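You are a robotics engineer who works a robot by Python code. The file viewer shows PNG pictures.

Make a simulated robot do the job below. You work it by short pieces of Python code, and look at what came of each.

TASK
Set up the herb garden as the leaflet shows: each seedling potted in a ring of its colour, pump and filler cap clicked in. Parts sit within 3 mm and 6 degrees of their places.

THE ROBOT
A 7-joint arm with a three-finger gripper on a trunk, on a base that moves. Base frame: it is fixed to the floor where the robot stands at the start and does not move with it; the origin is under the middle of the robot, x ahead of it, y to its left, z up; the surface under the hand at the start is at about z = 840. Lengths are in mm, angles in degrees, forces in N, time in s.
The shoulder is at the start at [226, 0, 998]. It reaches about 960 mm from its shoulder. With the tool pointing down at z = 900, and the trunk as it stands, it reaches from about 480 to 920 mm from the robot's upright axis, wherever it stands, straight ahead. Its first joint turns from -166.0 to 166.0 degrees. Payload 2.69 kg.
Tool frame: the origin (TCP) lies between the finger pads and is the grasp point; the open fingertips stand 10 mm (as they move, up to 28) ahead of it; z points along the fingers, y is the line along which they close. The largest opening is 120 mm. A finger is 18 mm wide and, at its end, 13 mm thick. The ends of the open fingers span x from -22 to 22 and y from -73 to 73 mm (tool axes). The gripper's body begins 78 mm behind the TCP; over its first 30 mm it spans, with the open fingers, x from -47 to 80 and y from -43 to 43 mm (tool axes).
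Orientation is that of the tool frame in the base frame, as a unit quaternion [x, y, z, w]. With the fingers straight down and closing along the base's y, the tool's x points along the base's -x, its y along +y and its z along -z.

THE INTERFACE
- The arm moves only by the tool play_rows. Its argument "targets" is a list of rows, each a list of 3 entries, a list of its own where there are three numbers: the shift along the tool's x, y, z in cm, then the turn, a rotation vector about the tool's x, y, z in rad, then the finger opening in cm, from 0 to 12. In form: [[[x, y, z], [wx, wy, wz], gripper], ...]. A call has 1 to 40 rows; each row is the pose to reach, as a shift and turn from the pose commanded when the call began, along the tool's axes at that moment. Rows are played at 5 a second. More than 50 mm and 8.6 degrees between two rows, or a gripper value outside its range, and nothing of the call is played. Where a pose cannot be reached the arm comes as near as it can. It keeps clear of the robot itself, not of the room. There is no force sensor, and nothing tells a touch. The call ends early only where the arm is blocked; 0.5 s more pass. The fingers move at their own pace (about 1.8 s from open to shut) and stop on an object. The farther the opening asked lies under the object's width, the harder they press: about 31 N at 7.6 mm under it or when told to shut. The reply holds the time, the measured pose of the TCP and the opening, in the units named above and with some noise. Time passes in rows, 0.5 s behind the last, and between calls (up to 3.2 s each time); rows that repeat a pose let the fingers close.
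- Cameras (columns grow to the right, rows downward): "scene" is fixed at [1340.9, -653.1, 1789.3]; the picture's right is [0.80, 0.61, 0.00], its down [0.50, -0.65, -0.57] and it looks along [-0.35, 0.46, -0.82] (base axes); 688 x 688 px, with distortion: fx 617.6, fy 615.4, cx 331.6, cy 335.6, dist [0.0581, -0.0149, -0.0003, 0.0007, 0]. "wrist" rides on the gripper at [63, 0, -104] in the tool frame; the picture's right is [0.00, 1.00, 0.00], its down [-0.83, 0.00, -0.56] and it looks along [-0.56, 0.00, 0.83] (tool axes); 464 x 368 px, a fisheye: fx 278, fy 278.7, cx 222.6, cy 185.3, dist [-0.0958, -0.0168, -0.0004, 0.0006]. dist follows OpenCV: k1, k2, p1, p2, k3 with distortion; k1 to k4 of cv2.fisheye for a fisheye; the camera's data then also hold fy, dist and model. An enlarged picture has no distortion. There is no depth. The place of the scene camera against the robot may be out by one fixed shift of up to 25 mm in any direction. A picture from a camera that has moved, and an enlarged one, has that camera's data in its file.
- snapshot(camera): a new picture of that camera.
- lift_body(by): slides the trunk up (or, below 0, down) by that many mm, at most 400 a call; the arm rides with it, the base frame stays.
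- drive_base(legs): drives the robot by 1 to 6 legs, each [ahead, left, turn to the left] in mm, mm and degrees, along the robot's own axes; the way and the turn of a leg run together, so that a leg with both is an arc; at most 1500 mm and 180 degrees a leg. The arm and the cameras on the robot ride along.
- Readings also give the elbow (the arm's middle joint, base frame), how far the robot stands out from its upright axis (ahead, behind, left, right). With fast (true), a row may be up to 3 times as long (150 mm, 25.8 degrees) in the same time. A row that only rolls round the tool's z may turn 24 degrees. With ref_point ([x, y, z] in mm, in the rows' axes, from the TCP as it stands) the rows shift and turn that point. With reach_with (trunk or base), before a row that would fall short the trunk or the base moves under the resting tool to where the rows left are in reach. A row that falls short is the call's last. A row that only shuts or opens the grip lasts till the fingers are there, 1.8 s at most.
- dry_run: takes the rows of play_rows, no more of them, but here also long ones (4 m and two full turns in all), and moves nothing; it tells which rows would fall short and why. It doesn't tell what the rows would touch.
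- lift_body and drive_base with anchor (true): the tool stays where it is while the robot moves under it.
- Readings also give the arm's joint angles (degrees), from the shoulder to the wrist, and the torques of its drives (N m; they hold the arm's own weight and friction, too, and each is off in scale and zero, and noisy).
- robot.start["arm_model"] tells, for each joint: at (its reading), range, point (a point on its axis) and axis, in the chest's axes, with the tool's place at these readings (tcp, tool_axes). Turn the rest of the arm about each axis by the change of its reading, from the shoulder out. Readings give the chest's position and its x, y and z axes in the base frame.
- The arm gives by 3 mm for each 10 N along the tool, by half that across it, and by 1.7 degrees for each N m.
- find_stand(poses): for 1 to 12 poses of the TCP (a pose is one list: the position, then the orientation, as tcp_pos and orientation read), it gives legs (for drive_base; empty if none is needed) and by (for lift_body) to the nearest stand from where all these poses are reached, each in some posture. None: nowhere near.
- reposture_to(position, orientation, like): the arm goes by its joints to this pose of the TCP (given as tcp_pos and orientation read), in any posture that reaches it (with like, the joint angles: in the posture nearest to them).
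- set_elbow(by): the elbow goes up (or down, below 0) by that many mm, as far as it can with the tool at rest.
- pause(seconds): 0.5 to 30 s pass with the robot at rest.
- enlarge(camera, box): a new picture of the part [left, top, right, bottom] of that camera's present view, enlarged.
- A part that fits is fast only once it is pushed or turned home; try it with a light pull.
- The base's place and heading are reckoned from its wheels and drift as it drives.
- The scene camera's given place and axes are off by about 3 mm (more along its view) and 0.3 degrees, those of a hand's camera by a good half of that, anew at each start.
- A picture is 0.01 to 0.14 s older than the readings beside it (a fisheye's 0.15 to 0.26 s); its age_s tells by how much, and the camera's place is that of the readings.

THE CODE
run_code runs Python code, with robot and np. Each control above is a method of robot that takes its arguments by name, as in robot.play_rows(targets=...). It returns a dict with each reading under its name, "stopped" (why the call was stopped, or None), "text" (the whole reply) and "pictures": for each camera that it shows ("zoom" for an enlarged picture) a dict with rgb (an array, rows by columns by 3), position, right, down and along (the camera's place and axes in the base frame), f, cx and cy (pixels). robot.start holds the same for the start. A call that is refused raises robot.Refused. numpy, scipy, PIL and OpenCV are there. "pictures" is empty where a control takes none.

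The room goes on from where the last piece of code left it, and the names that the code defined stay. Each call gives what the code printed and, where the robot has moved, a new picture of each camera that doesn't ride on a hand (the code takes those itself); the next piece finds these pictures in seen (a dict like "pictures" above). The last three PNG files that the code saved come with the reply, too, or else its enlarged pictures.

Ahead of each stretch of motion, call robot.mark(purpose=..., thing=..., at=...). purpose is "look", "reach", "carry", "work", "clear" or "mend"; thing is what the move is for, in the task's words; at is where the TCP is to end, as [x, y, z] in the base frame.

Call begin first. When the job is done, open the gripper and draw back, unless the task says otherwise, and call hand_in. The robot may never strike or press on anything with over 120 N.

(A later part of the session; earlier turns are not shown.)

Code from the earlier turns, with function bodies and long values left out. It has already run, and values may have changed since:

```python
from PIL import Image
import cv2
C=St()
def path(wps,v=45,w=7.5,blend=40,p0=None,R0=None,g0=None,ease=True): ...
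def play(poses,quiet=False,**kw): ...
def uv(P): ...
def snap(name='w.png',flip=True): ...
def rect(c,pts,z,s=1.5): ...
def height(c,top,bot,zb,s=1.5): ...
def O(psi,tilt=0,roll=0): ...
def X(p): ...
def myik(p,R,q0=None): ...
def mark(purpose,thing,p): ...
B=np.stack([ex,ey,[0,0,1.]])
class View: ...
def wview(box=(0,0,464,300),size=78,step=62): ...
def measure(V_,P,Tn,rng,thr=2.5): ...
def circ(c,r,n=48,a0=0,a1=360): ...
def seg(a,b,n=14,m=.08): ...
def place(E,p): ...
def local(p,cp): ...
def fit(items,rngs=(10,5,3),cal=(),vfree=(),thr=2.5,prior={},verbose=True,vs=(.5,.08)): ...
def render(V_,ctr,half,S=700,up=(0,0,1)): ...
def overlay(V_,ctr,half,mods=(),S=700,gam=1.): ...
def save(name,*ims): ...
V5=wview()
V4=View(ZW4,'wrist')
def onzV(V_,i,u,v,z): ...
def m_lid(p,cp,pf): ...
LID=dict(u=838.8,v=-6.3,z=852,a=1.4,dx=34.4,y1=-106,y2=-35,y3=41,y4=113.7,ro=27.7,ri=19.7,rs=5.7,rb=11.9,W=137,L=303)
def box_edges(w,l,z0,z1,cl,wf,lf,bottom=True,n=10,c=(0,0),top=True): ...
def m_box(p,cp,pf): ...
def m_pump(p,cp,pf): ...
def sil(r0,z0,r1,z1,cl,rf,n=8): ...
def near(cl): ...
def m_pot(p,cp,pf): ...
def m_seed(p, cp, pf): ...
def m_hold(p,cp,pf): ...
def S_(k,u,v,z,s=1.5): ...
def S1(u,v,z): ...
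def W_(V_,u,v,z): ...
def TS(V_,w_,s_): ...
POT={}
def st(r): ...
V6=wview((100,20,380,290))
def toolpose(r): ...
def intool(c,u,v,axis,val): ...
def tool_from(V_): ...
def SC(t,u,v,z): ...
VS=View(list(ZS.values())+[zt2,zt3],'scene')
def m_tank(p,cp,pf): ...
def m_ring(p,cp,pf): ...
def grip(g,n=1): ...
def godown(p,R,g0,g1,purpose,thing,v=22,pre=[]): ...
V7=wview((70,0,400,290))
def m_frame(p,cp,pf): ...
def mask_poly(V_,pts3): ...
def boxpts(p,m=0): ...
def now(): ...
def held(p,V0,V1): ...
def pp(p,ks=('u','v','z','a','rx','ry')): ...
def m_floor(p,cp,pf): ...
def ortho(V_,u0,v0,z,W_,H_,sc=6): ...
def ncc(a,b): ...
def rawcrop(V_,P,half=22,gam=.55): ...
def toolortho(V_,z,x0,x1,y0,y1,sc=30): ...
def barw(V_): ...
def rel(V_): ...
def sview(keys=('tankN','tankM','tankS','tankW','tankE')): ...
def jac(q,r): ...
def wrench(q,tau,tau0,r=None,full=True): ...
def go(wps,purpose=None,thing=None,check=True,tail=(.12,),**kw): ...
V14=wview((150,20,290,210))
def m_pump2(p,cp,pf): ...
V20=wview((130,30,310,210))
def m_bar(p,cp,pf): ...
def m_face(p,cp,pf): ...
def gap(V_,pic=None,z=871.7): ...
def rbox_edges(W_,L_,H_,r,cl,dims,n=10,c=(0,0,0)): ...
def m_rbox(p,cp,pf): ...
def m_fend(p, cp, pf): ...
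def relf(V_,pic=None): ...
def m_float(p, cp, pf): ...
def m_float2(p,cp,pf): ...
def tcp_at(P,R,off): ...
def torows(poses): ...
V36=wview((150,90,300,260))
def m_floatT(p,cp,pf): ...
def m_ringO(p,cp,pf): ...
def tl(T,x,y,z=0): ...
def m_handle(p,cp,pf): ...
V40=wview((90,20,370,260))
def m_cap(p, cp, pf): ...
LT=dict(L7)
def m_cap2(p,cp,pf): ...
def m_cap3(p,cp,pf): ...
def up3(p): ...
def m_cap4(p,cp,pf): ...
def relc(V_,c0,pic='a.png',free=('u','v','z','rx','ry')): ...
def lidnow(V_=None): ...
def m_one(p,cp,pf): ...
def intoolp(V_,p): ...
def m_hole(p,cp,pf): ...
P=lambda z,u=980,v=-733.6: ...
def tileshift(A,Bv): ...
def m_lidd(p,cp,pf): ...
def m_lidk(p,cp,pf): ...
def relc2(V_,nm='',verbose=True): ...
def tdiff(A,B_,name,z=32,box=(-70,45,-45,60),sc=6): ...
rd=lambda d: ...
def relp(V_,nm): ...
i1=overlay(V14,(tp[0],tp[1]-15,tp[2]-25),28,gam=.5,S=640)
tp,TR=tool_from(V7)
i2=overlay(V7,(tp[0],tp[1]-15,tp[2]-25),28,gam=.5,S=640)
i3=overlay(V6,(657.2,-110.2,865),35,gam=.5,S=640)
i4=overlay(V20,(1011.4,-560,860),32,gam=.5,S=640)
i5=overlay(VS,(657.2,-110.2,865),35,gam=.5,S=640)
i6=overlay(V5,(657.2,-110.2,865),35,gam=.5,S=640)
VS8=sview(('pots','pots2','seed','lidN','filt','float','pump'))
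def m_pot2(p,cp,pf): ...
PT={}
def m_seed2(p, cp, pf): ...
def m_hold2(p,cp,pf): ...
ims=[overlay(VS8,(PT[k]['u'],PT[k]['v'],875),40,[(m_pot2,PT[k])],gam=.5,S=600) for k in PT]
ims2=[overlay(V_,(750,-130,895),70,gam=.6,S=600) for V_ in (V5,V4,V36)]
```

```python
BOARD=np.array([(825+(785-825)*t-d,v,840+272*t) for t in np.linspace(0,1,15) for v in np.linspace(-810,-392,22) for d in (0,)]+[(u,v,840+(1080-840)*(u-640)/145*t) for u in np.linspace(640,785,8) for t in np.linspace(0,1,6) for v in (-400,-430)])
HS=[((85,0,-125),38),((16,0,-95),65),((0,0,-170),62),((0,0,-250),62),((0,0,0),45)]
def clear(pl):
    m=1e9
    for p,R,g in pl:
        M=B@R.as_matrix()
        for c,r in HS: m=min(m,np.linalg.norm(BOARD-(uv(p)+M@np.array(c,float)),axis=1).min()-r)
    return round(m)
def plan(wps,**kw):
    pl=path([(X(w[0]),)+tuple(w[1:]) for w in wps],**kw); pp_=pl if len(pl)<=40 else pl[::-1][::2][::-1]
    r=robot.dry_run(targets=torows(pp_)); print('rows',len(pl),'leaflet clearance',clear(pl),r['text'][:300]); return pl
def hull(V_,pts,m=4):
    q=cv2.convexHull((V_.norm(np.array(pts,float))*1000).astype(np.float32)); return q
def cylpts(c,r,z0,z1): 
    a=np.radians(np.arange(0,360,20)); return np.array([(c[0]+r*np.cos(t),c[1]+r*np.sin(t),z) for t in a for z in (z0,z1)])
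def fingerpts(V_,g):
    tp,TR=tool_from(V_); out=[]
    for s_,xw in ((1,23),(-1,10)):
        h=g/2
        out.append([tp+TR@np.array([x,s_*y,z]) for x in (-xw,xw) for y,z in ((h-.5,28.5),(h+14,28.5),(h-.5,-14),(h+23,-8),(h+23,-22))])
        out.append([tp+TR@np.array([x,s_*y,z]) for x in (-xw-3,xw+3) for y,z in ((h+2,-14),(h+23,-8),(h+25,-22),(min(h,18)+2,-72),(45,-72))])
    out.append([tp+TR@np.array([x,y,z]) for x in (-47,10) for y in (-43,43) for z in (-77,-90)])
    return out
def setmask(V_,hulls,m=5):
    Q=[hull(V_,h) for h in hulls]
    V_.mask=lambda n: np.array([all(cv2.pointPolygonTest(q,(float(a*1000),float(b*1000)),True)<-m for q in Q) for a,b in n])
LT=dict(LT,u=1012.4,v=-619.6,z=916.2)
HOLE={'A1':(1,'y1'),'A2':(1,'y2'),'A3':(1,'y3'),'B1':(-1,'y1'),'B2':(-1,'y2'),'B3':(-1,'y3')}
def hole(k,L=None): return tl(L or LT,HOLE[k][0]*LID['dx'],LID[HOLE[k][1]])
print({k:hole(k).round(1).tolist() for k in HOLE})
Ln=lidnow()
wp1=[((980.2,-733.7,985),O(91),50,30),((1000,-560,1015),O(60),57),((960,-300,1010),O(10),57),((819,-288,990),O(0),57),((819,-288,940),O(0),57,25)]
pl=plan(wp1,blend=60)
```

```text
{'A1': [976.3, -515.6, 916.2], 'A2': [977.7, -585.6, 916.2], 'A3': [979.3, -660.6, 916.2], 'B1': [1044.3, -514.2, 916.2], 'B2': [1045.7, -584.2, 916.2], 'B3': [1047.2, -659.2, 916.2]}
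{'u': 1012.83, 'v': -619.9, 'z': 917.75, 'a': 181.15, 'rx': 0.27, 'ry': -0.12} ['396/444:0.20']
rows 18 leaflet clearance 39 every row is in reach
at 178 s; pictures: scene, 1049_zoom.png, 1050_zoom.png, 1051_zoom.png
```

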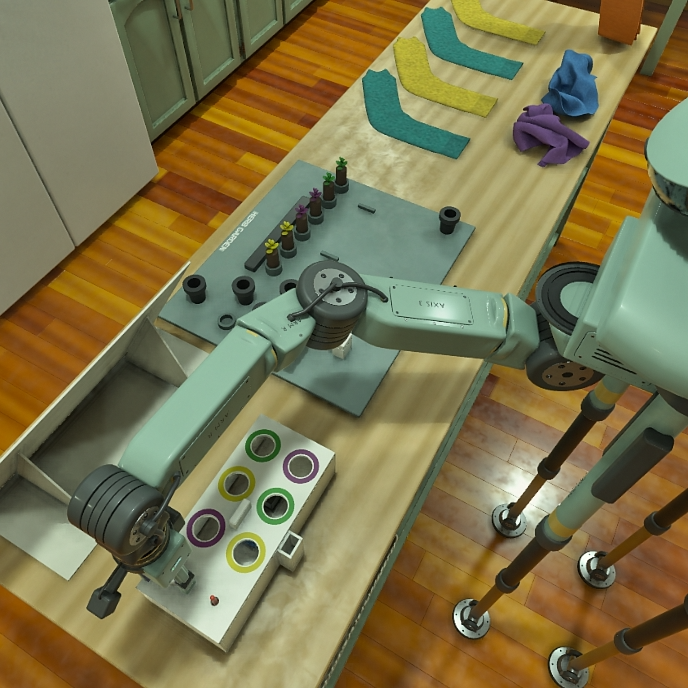

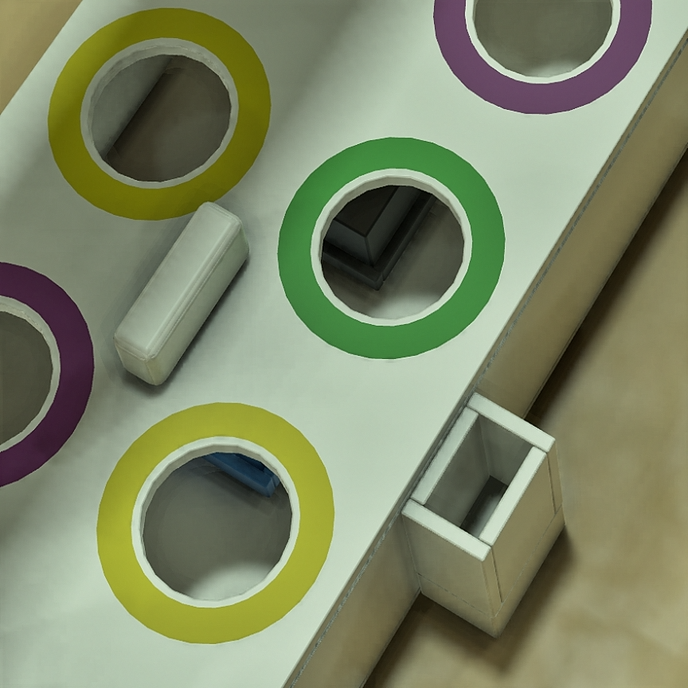

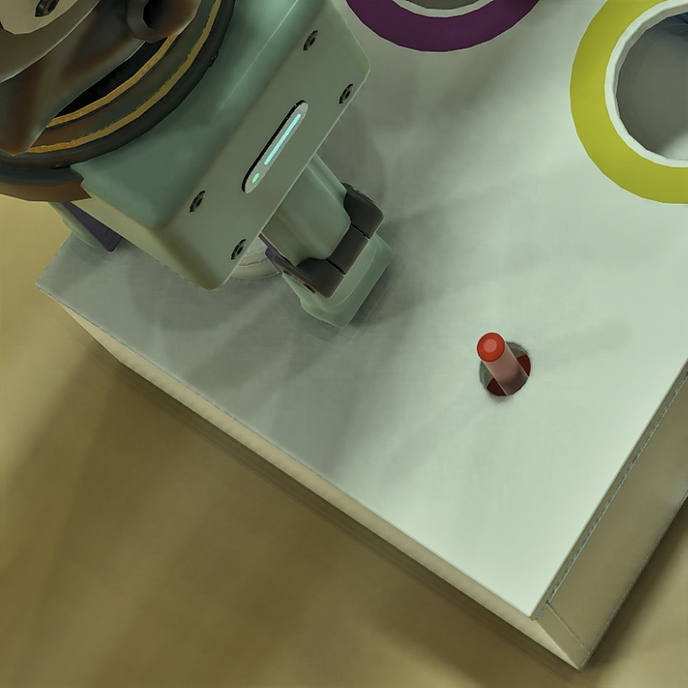

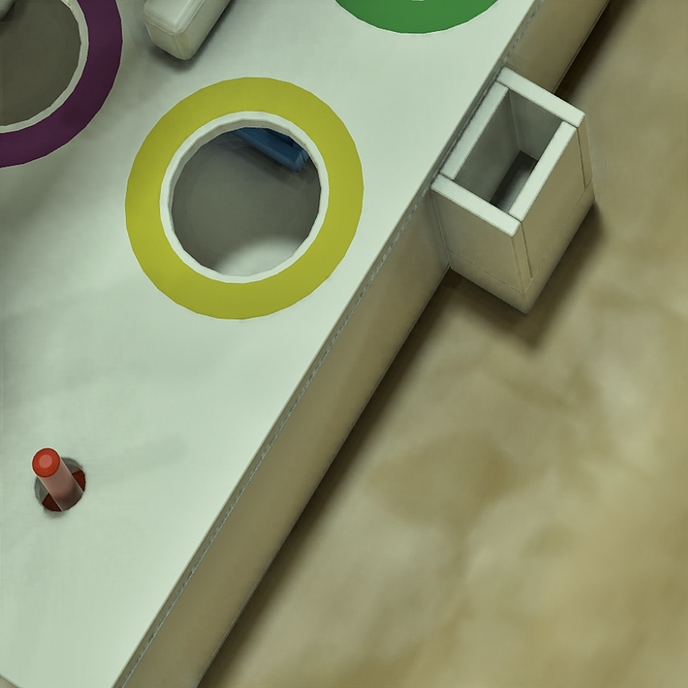

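```python
VS9=sview(('tankN','tankM','tankS','tankE'))
wp1=[((980.2,-733.7,985),O(91),50,30),((1000,-560,1015),O(60),57),((960,-285,1010),O(8),57),((819,-288,990),O(0),57),((819,-288,940),O(0),57,25)]
go(wp1,'reach','pot',blend=60)
def m_potT(p,cp,pf):
    cl=local(pf,cp);a=near(cl); el=np.hypot(*cl[:2])/cl[2]
    E=[circ((0,0,0),p['ro'],56),circ((0,0,0),p['ri'],40)]
    if el>.28: E+=[circ((0,0,-p['h']),p['ro'],16,a-45,a+45)]
    return place(E,p)
PD=dict(ro=21.4,ri=12.42,h=11.6,H=45.3,rb=14.8,rt=16.7,rx=0,ry=0)
def seepot(u,v,z=896,box=(150,60,300,210),free=('u','v','z'),g=None):
    V_=wview(box); setmask(V_,fingerpts(V_,g or C.last['opening']),2); p=dict(PD,u=u,v=v,z=z)
    fit([(m_potT,p,['u','v'],[V_])],rngs=(40,20,10),thr=1.5,verbose=False); fit([(m_potT,p,list(free),[V_])],rngs=(8,5,3),thr=1.)
    tp,TR=tool_from(V_); print('cam tcp',tp.round(2).tolist(),'pot in tool',(TR.T@(np.array([p['u'],p['v'],p['z']])-tp)).round(2).tolist())
    return V_,p
V60,p60=seepot(819,-288,895.5)
save('a.png',overlay(V60,(819,-288,890),40,[(m_potT,p60)],S=800,gam=.6)); snap()
```

```text
t 182.6 uv [ 818.7 -288.5  940.4] err [-0.3 -0.5  0.4] rot [0.24, 0.1, -0.13] open 56.7 elbow [1019.9    9.3 1143.8] chest z 1034.1
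   q [43.5, 106.7, -82.7, 101.1, -72.3, 93.8, 61.4] tau [0.49, 17.12, 9.37, -2.81, -0.17, -0.08, -0.05]
{'u': 818.25, 'v': -288.06, 'z': 895.7} ['106/112:0.50']
cam tcp [819.35, -287.79, 940.71] pot in tool [1.1, -0.5, 45.0]
at 183 s; pictures: scene, a.png, w.png
```

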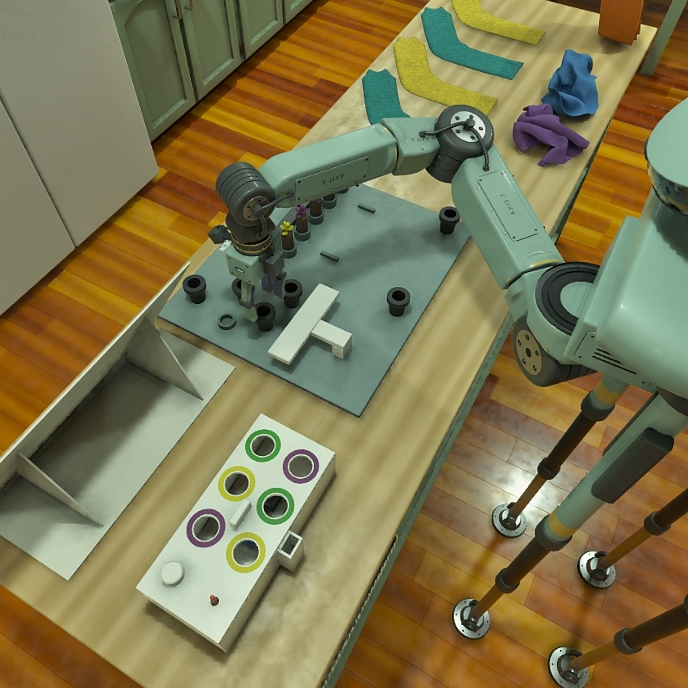

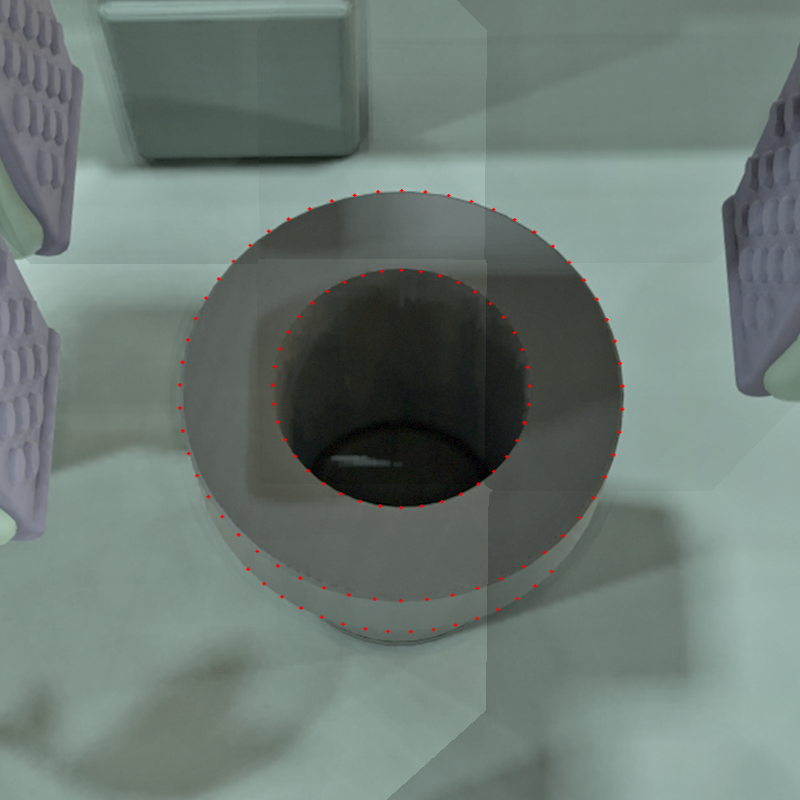

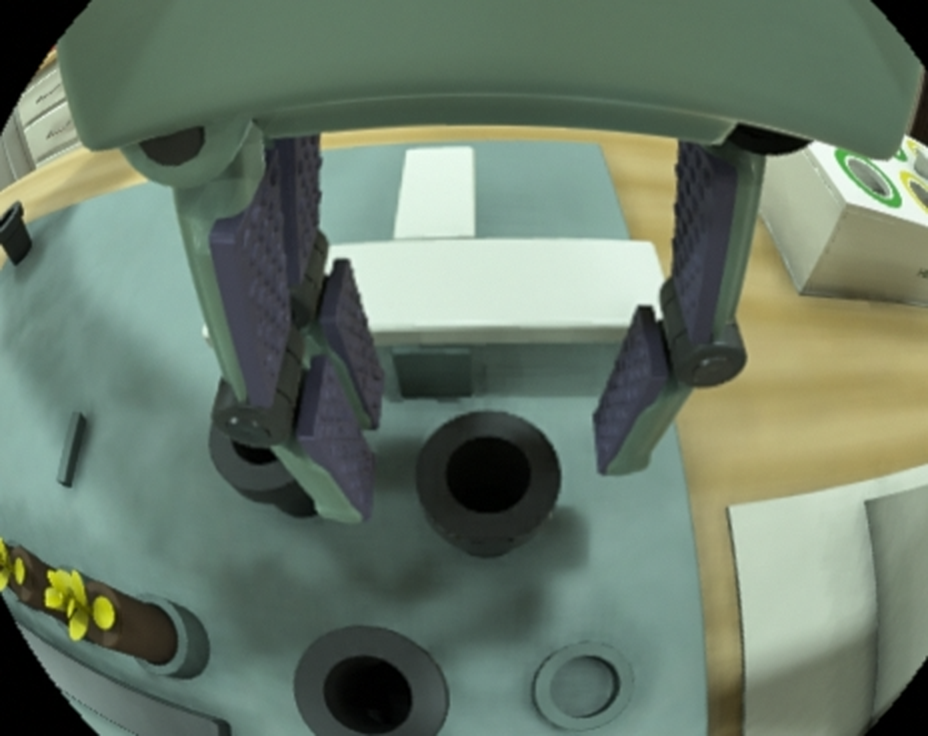

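```python
V60w=wview((60,0,400,320))
def gripat(V_,p,off):   # command that puts the part's point at off in the tool frame
    tp,TR=tool_from(V_); return uv(C.p)+(np.array([p['u'],p['v'],p['z']])-TR@np.array(off,float)-tp)
g=gripat(V60,p60,(0,0,18)); print(g)
godown(g,O(0),57,30,'reach','pot',v=16)
h=hole('A3'); 
wp=[((g[0],g[1],990),O(0),30,30),((960,-290,1022),O(0),30),((990,-520,1022),O(1),30),((h[0],h[1],1015),O(1),30),((h[0],h[1],987),O(1),30,20)]
print(clear(path([(X(w[0]),)+tuple(w[1:]) for w in wp],blend=50)))
go(wp,'carry','pot',blend=50)
tfp=C.last['joint torques']
V61=wview((90,40,360,310)); tp,TR=tool_from(V61); print(tp)
save('a.png',overlay(V61,(h[0],h[1],930),75,[(m_lid,LT)],S=900,gam=.6))
```

```text
[ 817.9 -288.4  913. ]
t 184.3 uv [ 818.2 -290.1  913.1] err [ 0.3 -1.8  0.1] rot [0.11, -0.12, -0.02] open 41.8 elbow [1017.    11.1 1125.4] chest z 1034.2
   q [43.3, 104.2, -84.5, 102.4, -75.0, 92.4, 62.1] tau [0.28, 17.8, 9.49, -2.59, -0.12, -0.04, -0.01]
39
t 188.0 uv [ 979.5 -663.1  986.1] err [ 0.2 -2.6 -0.9] rot [0.0, 0.0, 0.02] open 41.8 elbow [ 982.1 -304.3 1166.1] chest z 1033.6
   q [-11.8, 111.0, -86.5, 78.9, -69.8, 97.3, 93.7] tau [0.41, 20.41, 8.98, -2.94, -0.1, -0.04, -0.03]
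[ 980.  -662.4  986.4]
at 188 s; pictures: scene, a.png
```

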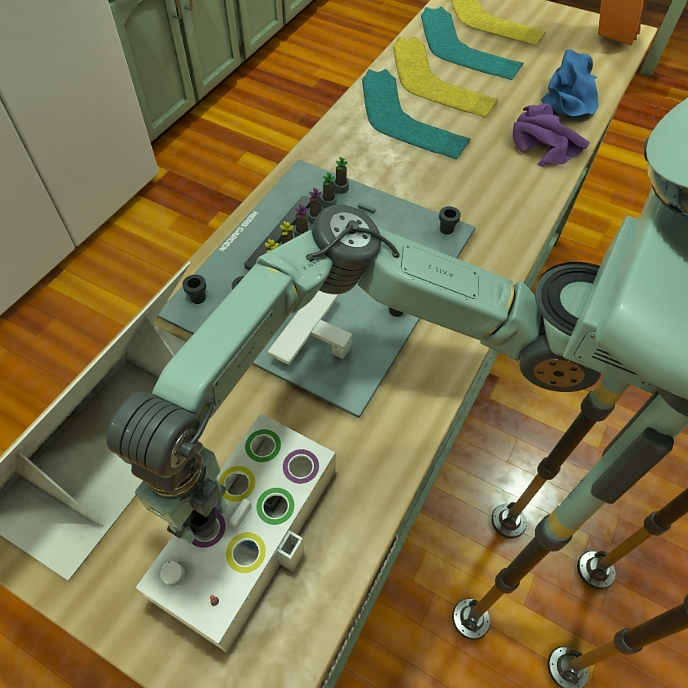

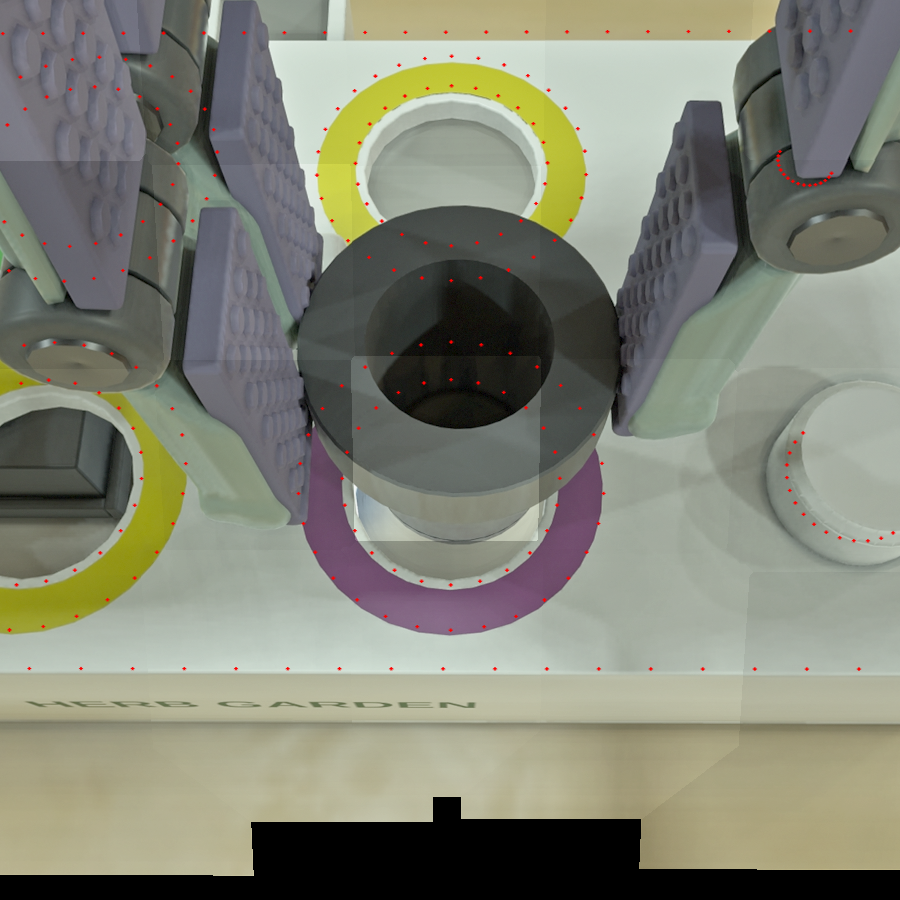

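```python
def m_lidr(p,cp,pf):
    E=[]
    for j in (-1,1):
        for k in ('y1','y2','y3'): E+= [circ((j*p['dx'],p[k],0),p['ro'],48)]+([] if (j,k) in pf.get('full',()) else [circ((j*p['dx'],p[k],0),p['ri'],36)])
    w_,l=67.65,149.62
    E+=[seg((-w_,-l,0),(-w_,l,0),50,.02),seg((w_,-l,0),(w_,l,0),50,.02),seg((-w_,-l,0),(w_,-l,0),20),seg((-w_,l,0),(w_,l,0),20)]
    return place(E,p)
PLACED={}; SEEDED={}
def lidhulls(L):
    H=[[tl(L,x,y,z) for x in (-6.5,6.5) for y in (-17.7,23.3) for z in (0,20.5)],cylpts(tl(L,LID['dx'],LID['y4']),15.5,L['z'],L['z']+14),cylpts(tl(L,-LID['dx'],LID['y4']),4,L['z'],L['z']+24)]
    for k in PLACED: H.append(cylpts(hole(k,L),22.3,L['z'],L['z']+12))
    for k in SEEDED: H.append(cylpts(hole(k,L),19,L['z']+12,L['z']+62))
    return H
def potover(V_,k,pic='a.png'):
    tp,TR=tool_from(V_); fh=fingerpts(V_,V_.read['opening'])
    c=tp+TR@np.array([0,0,18.]); p=dict(PD,u=c[0],v=c[1],z=c[2])
    setmask(V_,fh,0); fit([(m_potT,p,['u','v'],[V_])],rngs=(30,15,8),thr=1.,verbose=False); fit([(m_potT,p,['u','v','z','rx','ry'],[V_])],rngs=(8,5,3),thr=1.)
    L=dict(LT,full=[HOLE[q] for q in PLACED]); c=(p['u'],p['v'])
    setmask(V_,fh+lidhulls(L)+[cylpts(c,21.6,p['z'],p['z']-12),cylpts(c,17,p['z']-12,p['z']-46)],5)
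    fit([(m_lidr,L,['u','v'],[V_])],rngs=(30,15),verbose=False); fit([(m_lidr,L,['u','v','z','a'],[V_])],rngs=(10,5,3))
    h=hole(k,L); top=tl(p,0,0,0)-h; bot=tl(p,0,0,-45.3)-h
    print('pot top over hole',top.round(2).tolist(),'bottom',bot.round(2).tolist(),'in tool',(TR.T@(tl(p,0,0,0)-tp)).round(2).tolist(),'tcp-cmd',(tp-V_.cmd[0]).round(2).tolist())
    if pic: save(pic,overlay(V_,(h[0],h[1],930),60,[(m_lidr,L),(m_potT,p)],S=800,gam=.6))
    return top,bot,p,L
top,bot,p61,L61=potover(V61,'A3')
```

```text
{'u': 979.6, 'v': -661.95, 'z': 968.7, 'rx': 0.04, 'ry': 0.31} ['92/112:0.62']
{'u': 1011.93, 'v': -619.46, 'z': 914.84, 'a': 180.98} ['200/644:0.57']
pot top over hole [0.94, -1.64, 53.86] bottom [0.69, -1.61, 8.56] in tool [0.36, 0.39, 17.68] tcp-cmd [0.72, -1.8, -0.63]
at 188 s; pictures: a.png
```

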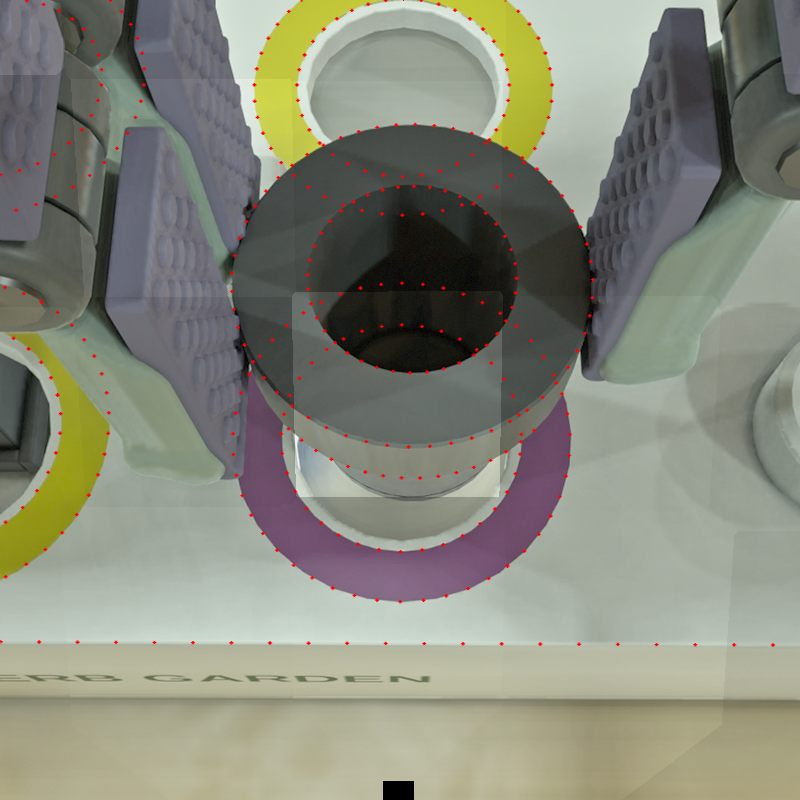

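```python
def setdown(top,zrest,thing,k=.85,push=.5,v=14,pre=4):
    c=uv(C.p); t=c-np.array([top[0]*k,top[1]*k,top[2]-zrest+push])
    return go([((t[0],t[1],c[2]-pre),C.R,C.g,8),(t,C.R,C.g,v)],'carry',thing,blend=2,tail=(.3,))
r=setdown(top,11.8,'pot'); print(wrench(r['joint angles'],r['joint torques'],tfp))
V62=wview((90,40,360,310)); top,bot,p62,L62=potover(V62,'A3')
```

```text
t 189.5 uv [ 978.3 -660.2  945.7] err [-0.2 -1.1  1.3] rot [0.0, 0.0, 0.02] open 41.8 elbow [ 977.  -300.3 1148.8] chest z 1033.7
   q [-10.6, 108.3, -88.7, 82.6, -72.0, 93.7, 94.9] tau [-0.15, 19.3, 8.38, -3.07, -0.09, 0.04, -0.02]
('force by the hand', [0.1, -0.0, -2.0], '6d', [-0.94, -3.12, -1.51, 0.8, -0.25, -0.01])
{'u': 977.93, 'v': -660.9, 'z': 930.2, 'rx': -0.93, 'ry': 2.04} ['90/112:0.76']
{'u': 1011.14, 'v': -620.75, 'z': 917.85, 'a': 181.13} ['157/644:0.46']
pot top over hole [-0.05, 0.8, 12.35] bottom [-1.66, 0.07, -32.91] in tool [0.5, 0.49, 16.85] tcp-cmd [-0.03, -2.21, 2.61]
at 190 s; pictures: scene, a.png
```

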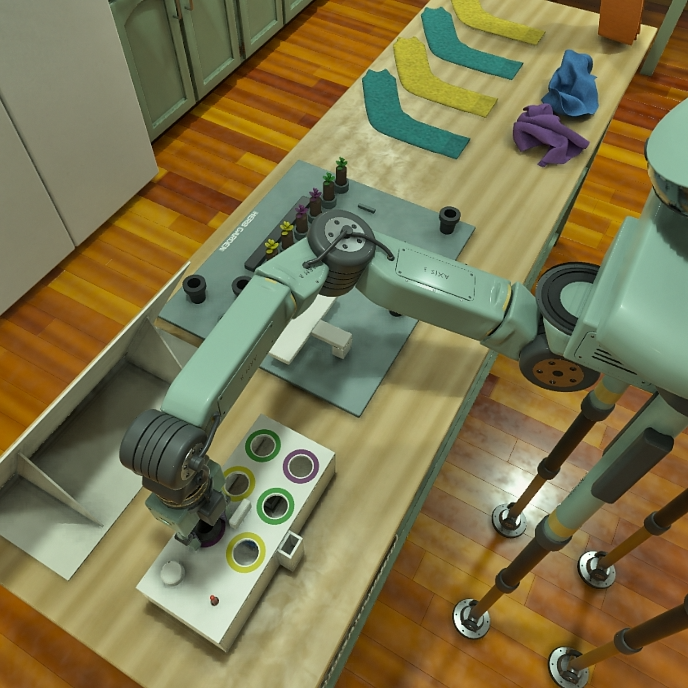

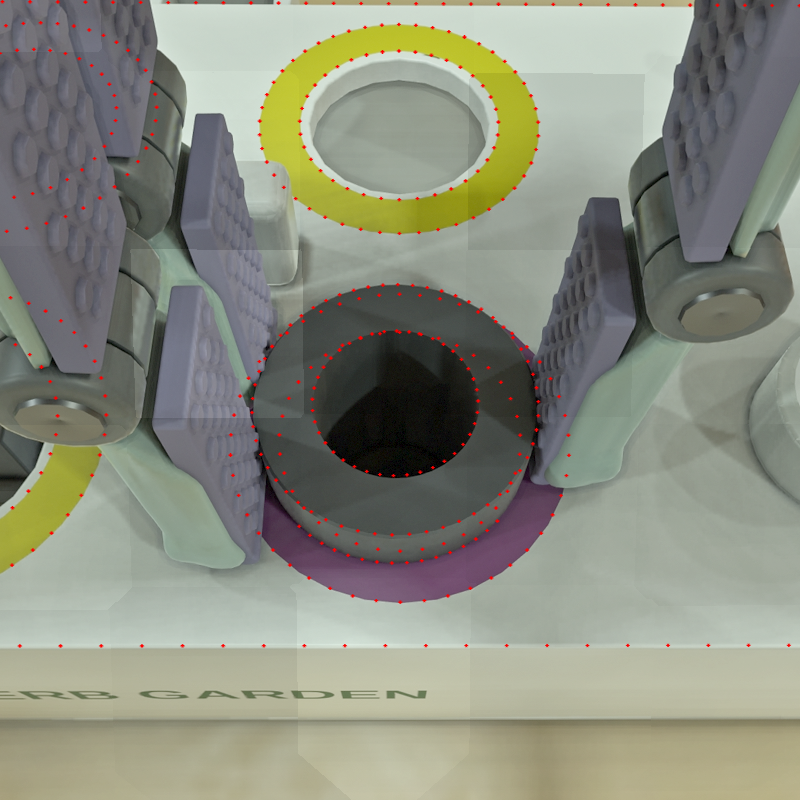

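```python
def release_to(wps,gopen,thing_from,thing,rise=40,blend=60):
    c=uv(C.p); mark('clear',thing_from,X((c[0],c[1],c[2]+rise)))
    pl=path([(X((c[0],c[1],c[2]+rise)),C.R,gopen,28)]+[(X(w[0]),)+tuple(w[1:]) for w in wps],blend=blend,g0=gopen)
    cl=clear(pl); print('clearance',cl); assert cl>25
    play([(C.p.copy(),C.R,gopen)],quiet=True)
    return go([((c[0],c[1],c[2]+rise),C.R,gopen,28)]+wps,'reach',thing,blend=blend)
def pickpot(u,v,psi,k,psik,via,z=895.7):
    V_,p=seepot(u,v,z)
    save('a.png',overlay(V_,(u,v,890),45,[(m_potT,p)],S=700,gam=.6))
    assert np.hypot(p['u']-u,p['v']-v)<4 and abs(p['z']-z)<4
    p=dict(p,z=(p['z']+z)/2)
    g=gripat(V_,p,(0,0,18)); godown(g,O(psi),57,30,'reach','pot',v=16); assert 40<C.last['opening']<44
    h=hole(k)
    wp=[((g[0],g[1],995),O(psi),30,30)]+via+[((h[0],h[1],1018),O(psik),30),((h[0],h[1]+.8,987),O(psik),30,20)]
    cl=clear(path([(X(w[0]),)+tuple(w[1:]) for w in wp],blend=50)); print('clearance',cl); assert cl>25
    go(wp,'carry','pot',blend=50)
    global tfp; tfp=C.last['joint torques']
    V_=wview((90,40,360,310)); return (V_,)+potover(V_,k,'b.png')
PLACED['A3']=1
release_to([((985,-520,1005),O(0),57),((955,-290,1005),O(0),57),((832,-217,985),O(0),57),((832,-217,940),O(0),57,25)],54,'pot','pot')
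V63,top,bot,p63,L63=pickpot(832,-217,0,'B3',1,[((960,-300,1022),O(0),30)])
```

```text
clearance 63
t 194.0 uv [ 831.3 -217.2  940.1] err [-0.7 -0.2  0.1] rot [0.11, -0.12, 0.1] open 56.8 elbow [1054.9   59.8 1117.4] chest z 1033.5
   q [53.3, 102.5, -78.1, 105.5, -74.7, 97.9, 56.5] tau [0.44, 16.5, 9.52, -2.5, -0.2, -0.08, -0.03]
{'u': 829.75, 'v': -216.84, 'z': 895.15} ['110/112:0.45']
cam tcp [830.56, -217.91, 941.23] pot in tool [0.9, 0.93, 46.08]
t 195.7 uv [ 830.8 -215.5  913.8] err [-0.3  0.5  1.6] rot [0.11, -0.01, -0.02] open 42.4 elbow [1056.2   65.6 1105.4] chest z 1033.5
   q [53.9, 100.6, -80.7, 107.2, -77.1, 95.8, 56.8] tau [0.27, 17.06, 9.57, -2.08, -0.16, -0.05, 0.04]
clearance 76
t 199.6 uv [1046.8 -658.8  987.1] err [-0.4 -0.4  0.1] rot [0.11, -0.12, 0.02] open 42.4 elbow [ 984.8 -307.2 1167.1] chest z 1033.7
   q [-12.1, 111.5, -83.7, 88.7, -68.4, 96.4, 104.1] tau [0.36, 18.37, 9.28, -3.69, 0.0, 0.0, -0.06]
{'u': 1048.01, 'v': -658.8, 'z': 969.96, 'rx': 0.22, 'ry': 0.22} ['92/112:0.49']
{'u': 1012.67, 'v': -619.77, 'z': 916.23, 'a': 181.17} ['141/608:0.27']
pot top over hole [0.56, 0.56, 53.73] bottom [0.39, 0.73, 8.43] in tool [1.03, 0.39, 16.85] tcp-cmd [1.85, -0.8, -0.19]
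at 200 s; pictures: scene, a.png, b.png
```

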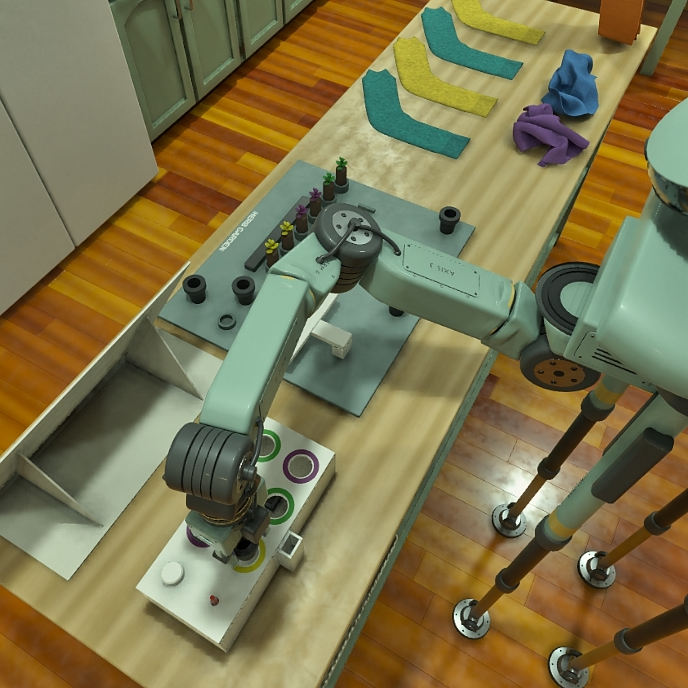

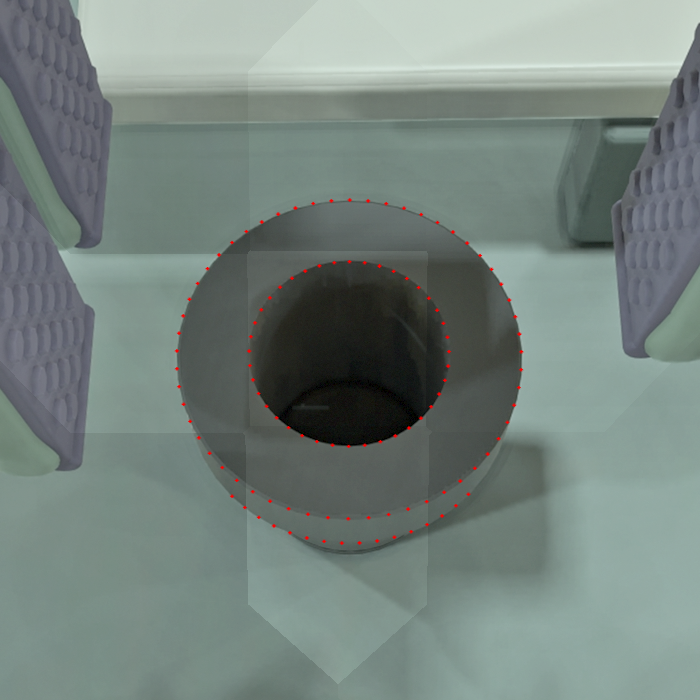

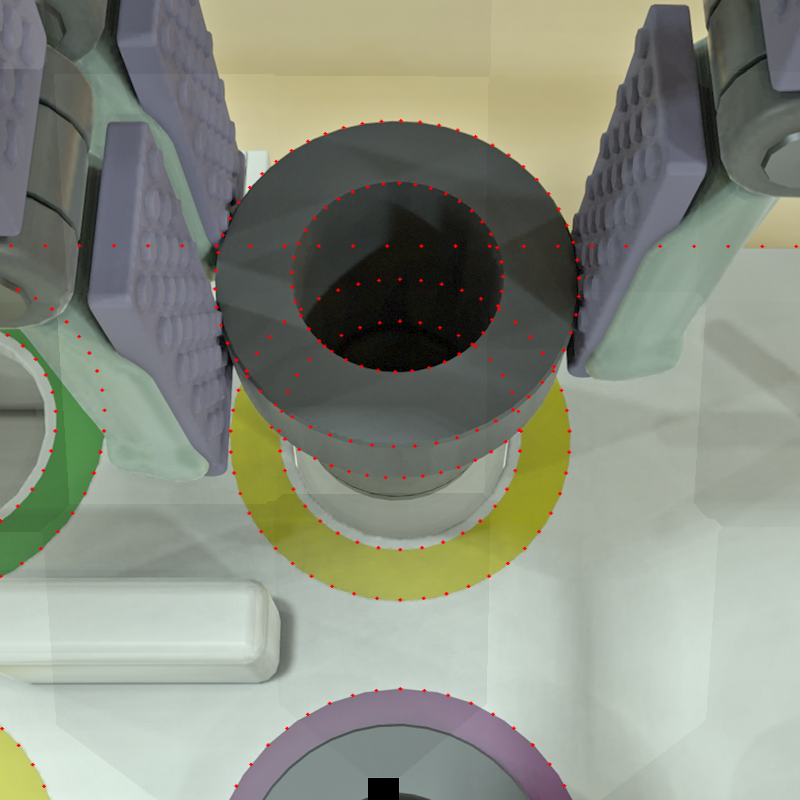

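```python
def pickpot(u,v,psi,k,psik,via,z=895.7):
    V_,p=seepot(u,v,z)
    save('a.png',overlay(V_,(u,v,890),45,[(m_potT,p)],S=500,gam=.6))
    assert np.hypot(p['u']-u,p['v']-v)<4 and abs(p['z']-z)<4
    g=gripat(V_,p,(0,0,18.5)); godown(g,O(psi),57,30,'reach','pot',v=16); assert 40<C.last['opening']<44
    h=hole(k)
    wp=[((g[0],g[1],995),O(psi),30,30)]+via+[((h[0],h[1],1018),O(psik),30),((h[0],h[1]+.6,987),O(psik),30,20)]
    cl=clear(path([(X(w[0]),)+tuple(w[1:]) for w in wp],blend=50)); print('clearance',cl); assert cl>25
    go(wp,'carry','pot',blend=50)
    global tfp; tfp=C.last['joint torques']
    V_=wview((90,40,360,310)); return (V_,)+potover(V_,k,'b.png')
def finish(top,k):
    r=setdown(top,12,'pot'); F=wrench(r['joint angles'],r['joint torques'],tfp); print(F)
    assert -7<F[1][2]<1.5 and abs(r['tcp_pos'][2]-C.p[2])<4
    PLACED[k]=1
finish(top,'B3')
release_to([((1020,-520,1005),O(0),57),((955,-275,1005),O(0),57),((751,-256.6,990),O(0),57),((751,-256.6,940),O(0),57,25)],54,'pot','pot')
V64,top,bot,p64,L64=pickpot(751,-256.6,0,'A2',1,[((965,-275,1022),O(0),30)],z=896)
```

```text
t 201.2 uv [1046.2 -660.1  944.8] err [-0.5 -1.3  0. ] rot [0.1, -0.24, 0.02] open 42.4 elbow [ 977.9 -306.8 1151. ] chest z 1033.7
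   q [-11.8, 108.7, -86.7, 91.3, -71.0, 92.9, 105.1] tau [0.12, 19.01, 9.33, -3.55, -0.25, 0.0, -0.04]
('force by the hand', [-0.5, -0.3, 0.6], '6d', [0.56, -0.03, 0.39, -0.05, 0.39, -0.02])
clearance 65
t 206.1 uv [ 750.6 -256.9  939.6] err [-0.4 -0.3 -0.4] rot [0.1, -0.24, 0.1] open 56.8 elbow [1000.    -5.5 1114.4] chest z 1033.7
   q [39.5, 101.8, -81.5, 86.3, -78.6, 99.4, 50.5] tau [-0.07, 20.17, 9.5, -1.92, -0.18, -0.09, 0.0]
{'u': 749.38, 'v': -256.53, 'z': 895.01} ['103/112:0.52']
cam tcp [750.48, -256.53, 940.56] pot in tool [1.36, -0.2, 45.54]
t 207.8 uv [ 749.1 -258.3  912.5] err [-0.6 -1.6 -0.5] rot [0.1, -0.24, 0.1] open 42.4 elbow [1000.9   -2.6 1098.6] chest z 1033.6
   q [39.7, 99.8, -83.4, 87.7, -80.3, 97.2, 51.0] tau [0.11, 20.49, 9.75, -1.7, -0.11, 0.0, -0.01]
clearance 67
t 211.7 uv [ 976.5 -585.9  987.6] err [-1.2 -1.   0.6] rot [0.11, -0.01, 0.02] open 42.4 elbow [ 972.4 -225.2 1180.1] chest z 1033.5
   q [2.1, 113.6, -83.6, 93.8, -66.0, 94.4, 94.9] tau [-0.48, 17.31, 8.87, -3.92, -0.22, -0.11, -0.01]
{'u': 978.9, 'v': -584.0, 'z': 970.52, 'rx': 0.21, 'ry': 0.52} ['91/112:0.49']
{'u': 1012.55, 'v': -617.76, 'z': 915.69, 'a': 181.09} ['215/572:0.55']
pot top over hole [0.97, -0.3, 54.83] bottom [0.56, -0.14, 9.53] in tool [-0.21, 0.18, 16.82] tcp-cmd [0.91, 0.74, 0.34]
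at 212 s; pictures: scene, a.png, b.png
```

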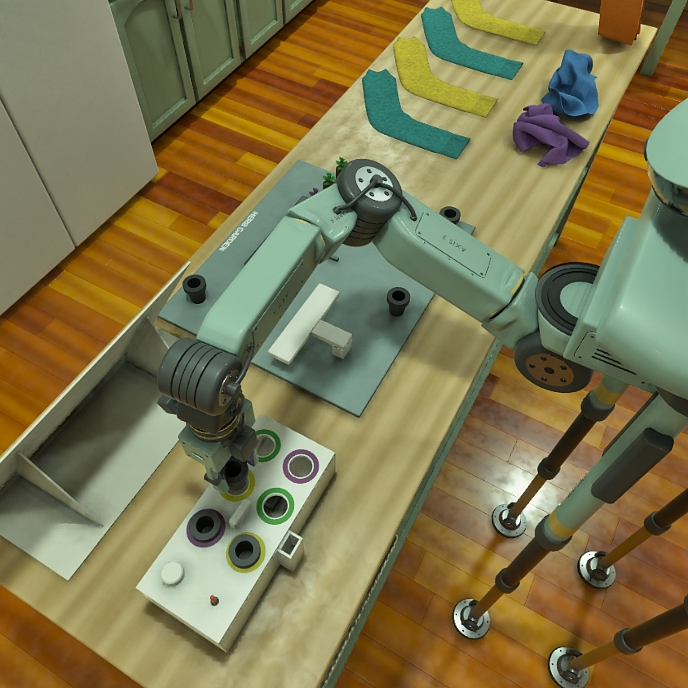

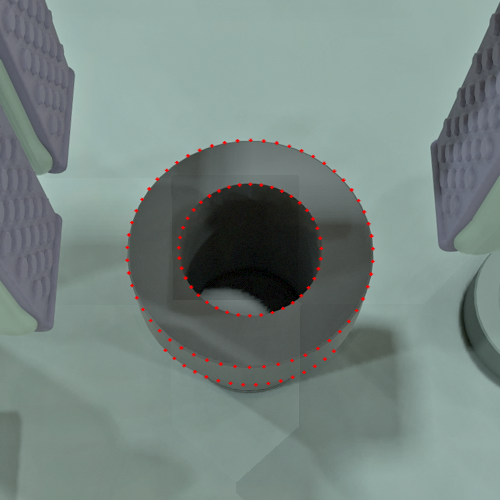

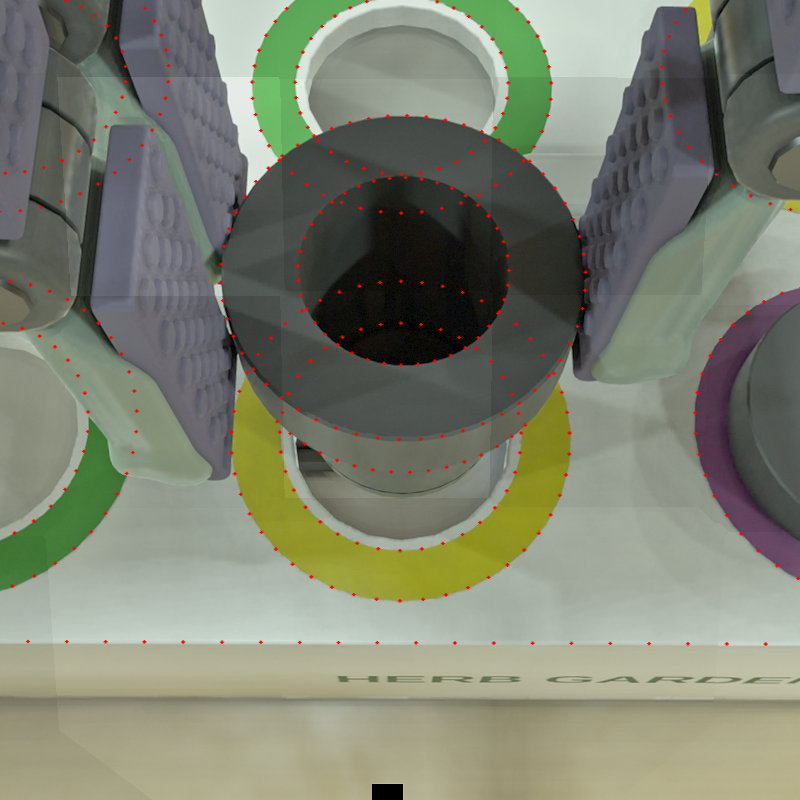

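```python
finish(top,'A2')
release_to([((985,-480,1005),O(0),57),((955,-265,1005),O(0),57),((760,-270,1000),O(-8),57),((670,-301,985),O(-10),57),((670,-301,940),O(-10),57,25)],54,'pot','pot')
V65,top,bot,p65,L65=pickpot(670,-301,-10,'B2',1,[((760,-270,1020),O(-8),30),((975,-275,1022),O(0),30)],z=896)
```

```text
t 213.1 uv [ 977.3 -584.6  943.1] err [ 0.4  0.1 -0.6] rot [0.11, -0.01, 0.02] open 42.4 elbow [ 964.3 -224.9 1159.7] chest z 1034.6
   q [2.4, 110.1, -86.1, 96.9, -69.6, 91.3, 96.3] tau [-0.59, 16.71, 8.33, -3.36, -0.17, -0.06, 0.03]
('force by the hand', [0.4, 0.2, -1.8], '6d', [1.0, 0.78, -1.9, -0.13, 0.18, -0.04])
clearance 59
t 218.0 uv [ 670.8 -299.7  939.9] err [ 0.8  1.3 -0.1] rot [-0.04, -0.23, 0.12] open 56.7 elbow [ 963.5  -97.9 1116.8] chest z 1034.6
   q [23.4, 103.0, -87.4, 61.0, -79.8, 98.8, 50.5] tau [-0.28, 23.54, 7.96, -1.88, -0.23, -0.11, -0.03]
{'u': 668.3, 'v': -302.55, 'z': 894.77} ['107/112:0.44']
cam tcp [670.22, -301.4, 940.33] pot in tool [1.87, -1.58, 45.55]
t 219.7 uv [ 668.3 -301.7  913.1] err [0.3 0.5 0.2] rot [0.21, -0.15, 0.24] open 41.9 elbow [ 958.8  -94.5 1104.5] chest z 1034.6
   q [23.6, 101.0, -88.6, 62.2, -80.9, 96.6, 51.0] tau [0.12, 24.22, 8.23, -1.7, -0.13, 0.0, -0.02]
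clearance 56
t 224.0 uv [1045.8 -584.7  986.5] err [ 0.1 -1.1 -0.5] rot [0.12, 0.11, 0.13] open 41.9 elbow [ 971.9 -235.8 1173.3] chest z 1034.8
   q [0.6, 111.6, -78.6, 102.7, -66.4, 95.7, 106.3] tau [0.46, 16.17, 8.89, -3.43, -0.16, -0.09, -0.05]
{'u': 1045.03, 'v': -584.5, 'z': 969.78, 'rx': -0.01, 'ry': 0.21} ['93/112:0.63']
{'u': 1011.29, 'v': -619.87, 'z': 916.68, 'a': 181.1} ['182/536:0.34']
pot top over hole [0.45, -0.0, 53.11] bottom [0.29, -0.01, 7.81] in tool [-0.0, -0.02, 17.82] tcp-cmd [-0.6, -0.89, 0.6]
at 224 s; pictures: scene, a.png, b.png
```

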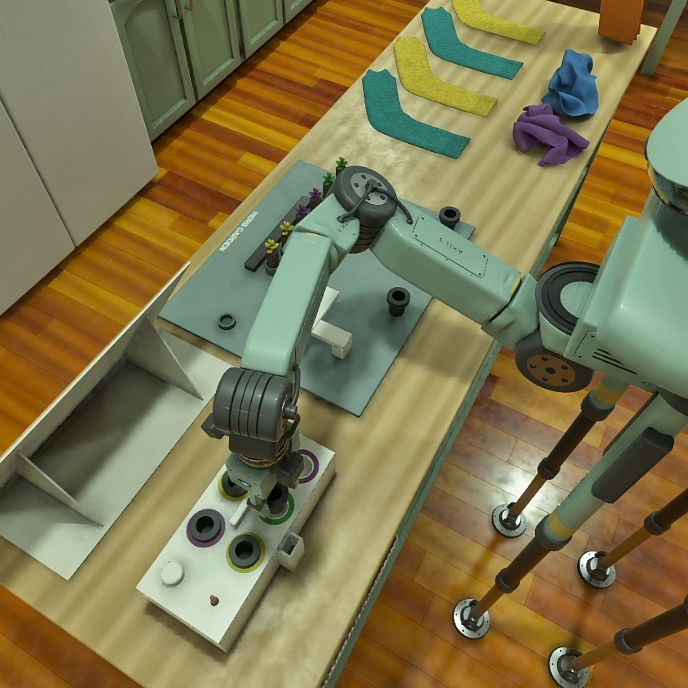

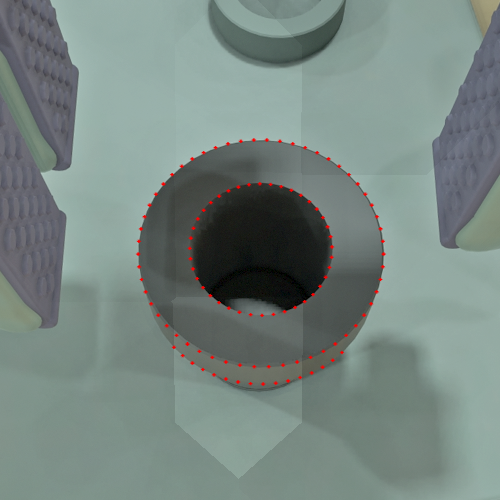

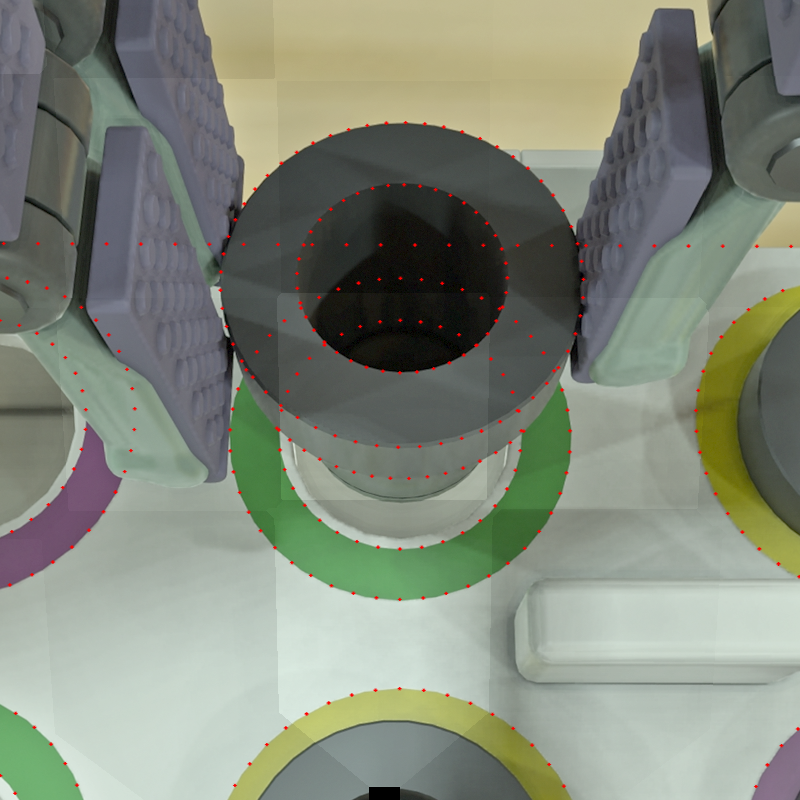

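```python
finish(top,'B2')
release_to([((1020,-400,1000),O(0),57),((1013.5,-130,990),O(0),57),((1013.5,-130,940),O(0),57,25)],54,'pot','pot')
V66,top,bot,p66,L66=pickpot(1013.5,-130,0,'A1',1,[((1000,-300,1020),O(0),30)],z=895)
```

```text
t 225.5 uv [1046.1 -583.8  945.3] err [ 0.8 -0.2 -0.1] rot [0.12, 0.11, 0.25] open 41.9 elbow [ 963.2 -232.1 1154.3] chest z 1034.8
   q [0.9, 109.1, -82.2, 105.9, -69.5, 92.1, 107.5] tau [0.38, 16.15, 9.24, -2.94, -0.01, -0.01, 0.01]
('force by the hand', [0.7, 0.6, 0.4], '6d', [1.35, 1.62, 0.28, -0.27, 0.18, -0.06])
clearance 114
t 229.8 uv [1014.2 -130.7  941.1] err [ 0.7 -0.7  1.1] rot [0.11, -0.12, 0.1] open 56.8 elbow [1234.4  150.6 1127.4] chest z 1034.1
   q [86.4, 102.9, -66.8, 137.4, -64.2, 95.6, 56.8] tau [0.65, 11.73, 7.45, -3.74, -0.13, 0.05, -0.02]
{'u': 1011.99, 'v': -129.5, 'z': 895.0} ['108/112:0.50']
cam tcp [1013.43, -129.16, 941.76] pot in tool [1.56, -0.42, 46.75]
t 231.5 uv [1011.1 -131.   912.8] err [-0.9 -0.6  1.1] rot [0.11, -0.12, 0.1] open 42.4 elbow [1232.   153.4 1115.6] chest z 1034.1
   q [86.0, 101.4, -71.4, 139.1, -68.5, 93.4, 57.4] tau [0.38, 12.47, 7.28, -3.45, -0.12, 0.0, -0.03]
clearance 67
t 234.9 uv [ 974.9 -515.7  986.8] err [-1.4 -0.7 -0.2] rot [-0.01, -0.11, 0.13] open 42.4 elbow [ 968.4 -158.2 1175.2] chest z 1034.4
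   q [13.9, 111.8, -78.1, 104.5, -65.7, 95.2, 94.9] tau [0.56, 15.66, 9.0, -3.59, -0.13, -0.05, -0.04]
{'u': 975.41, 'v': -515.58, 'z': 969.42, 'rx': 0.16, 'ry': 0.43} ['87/112:0.65']
{'u': 1010.13, 'v': -618.2, 'z': 915.75, 'a': 181.18} ['164/500:0.63']
pot top over hole [1.39, -1.4, 53.67] bottom [1.05, -1.27, 8.37] in tool [-1.03, 0.05, 17.39] tcp-cmd [-1.98, -0.69, -0.2]
at 235 s; pictures: scene, a.png, b.png
```

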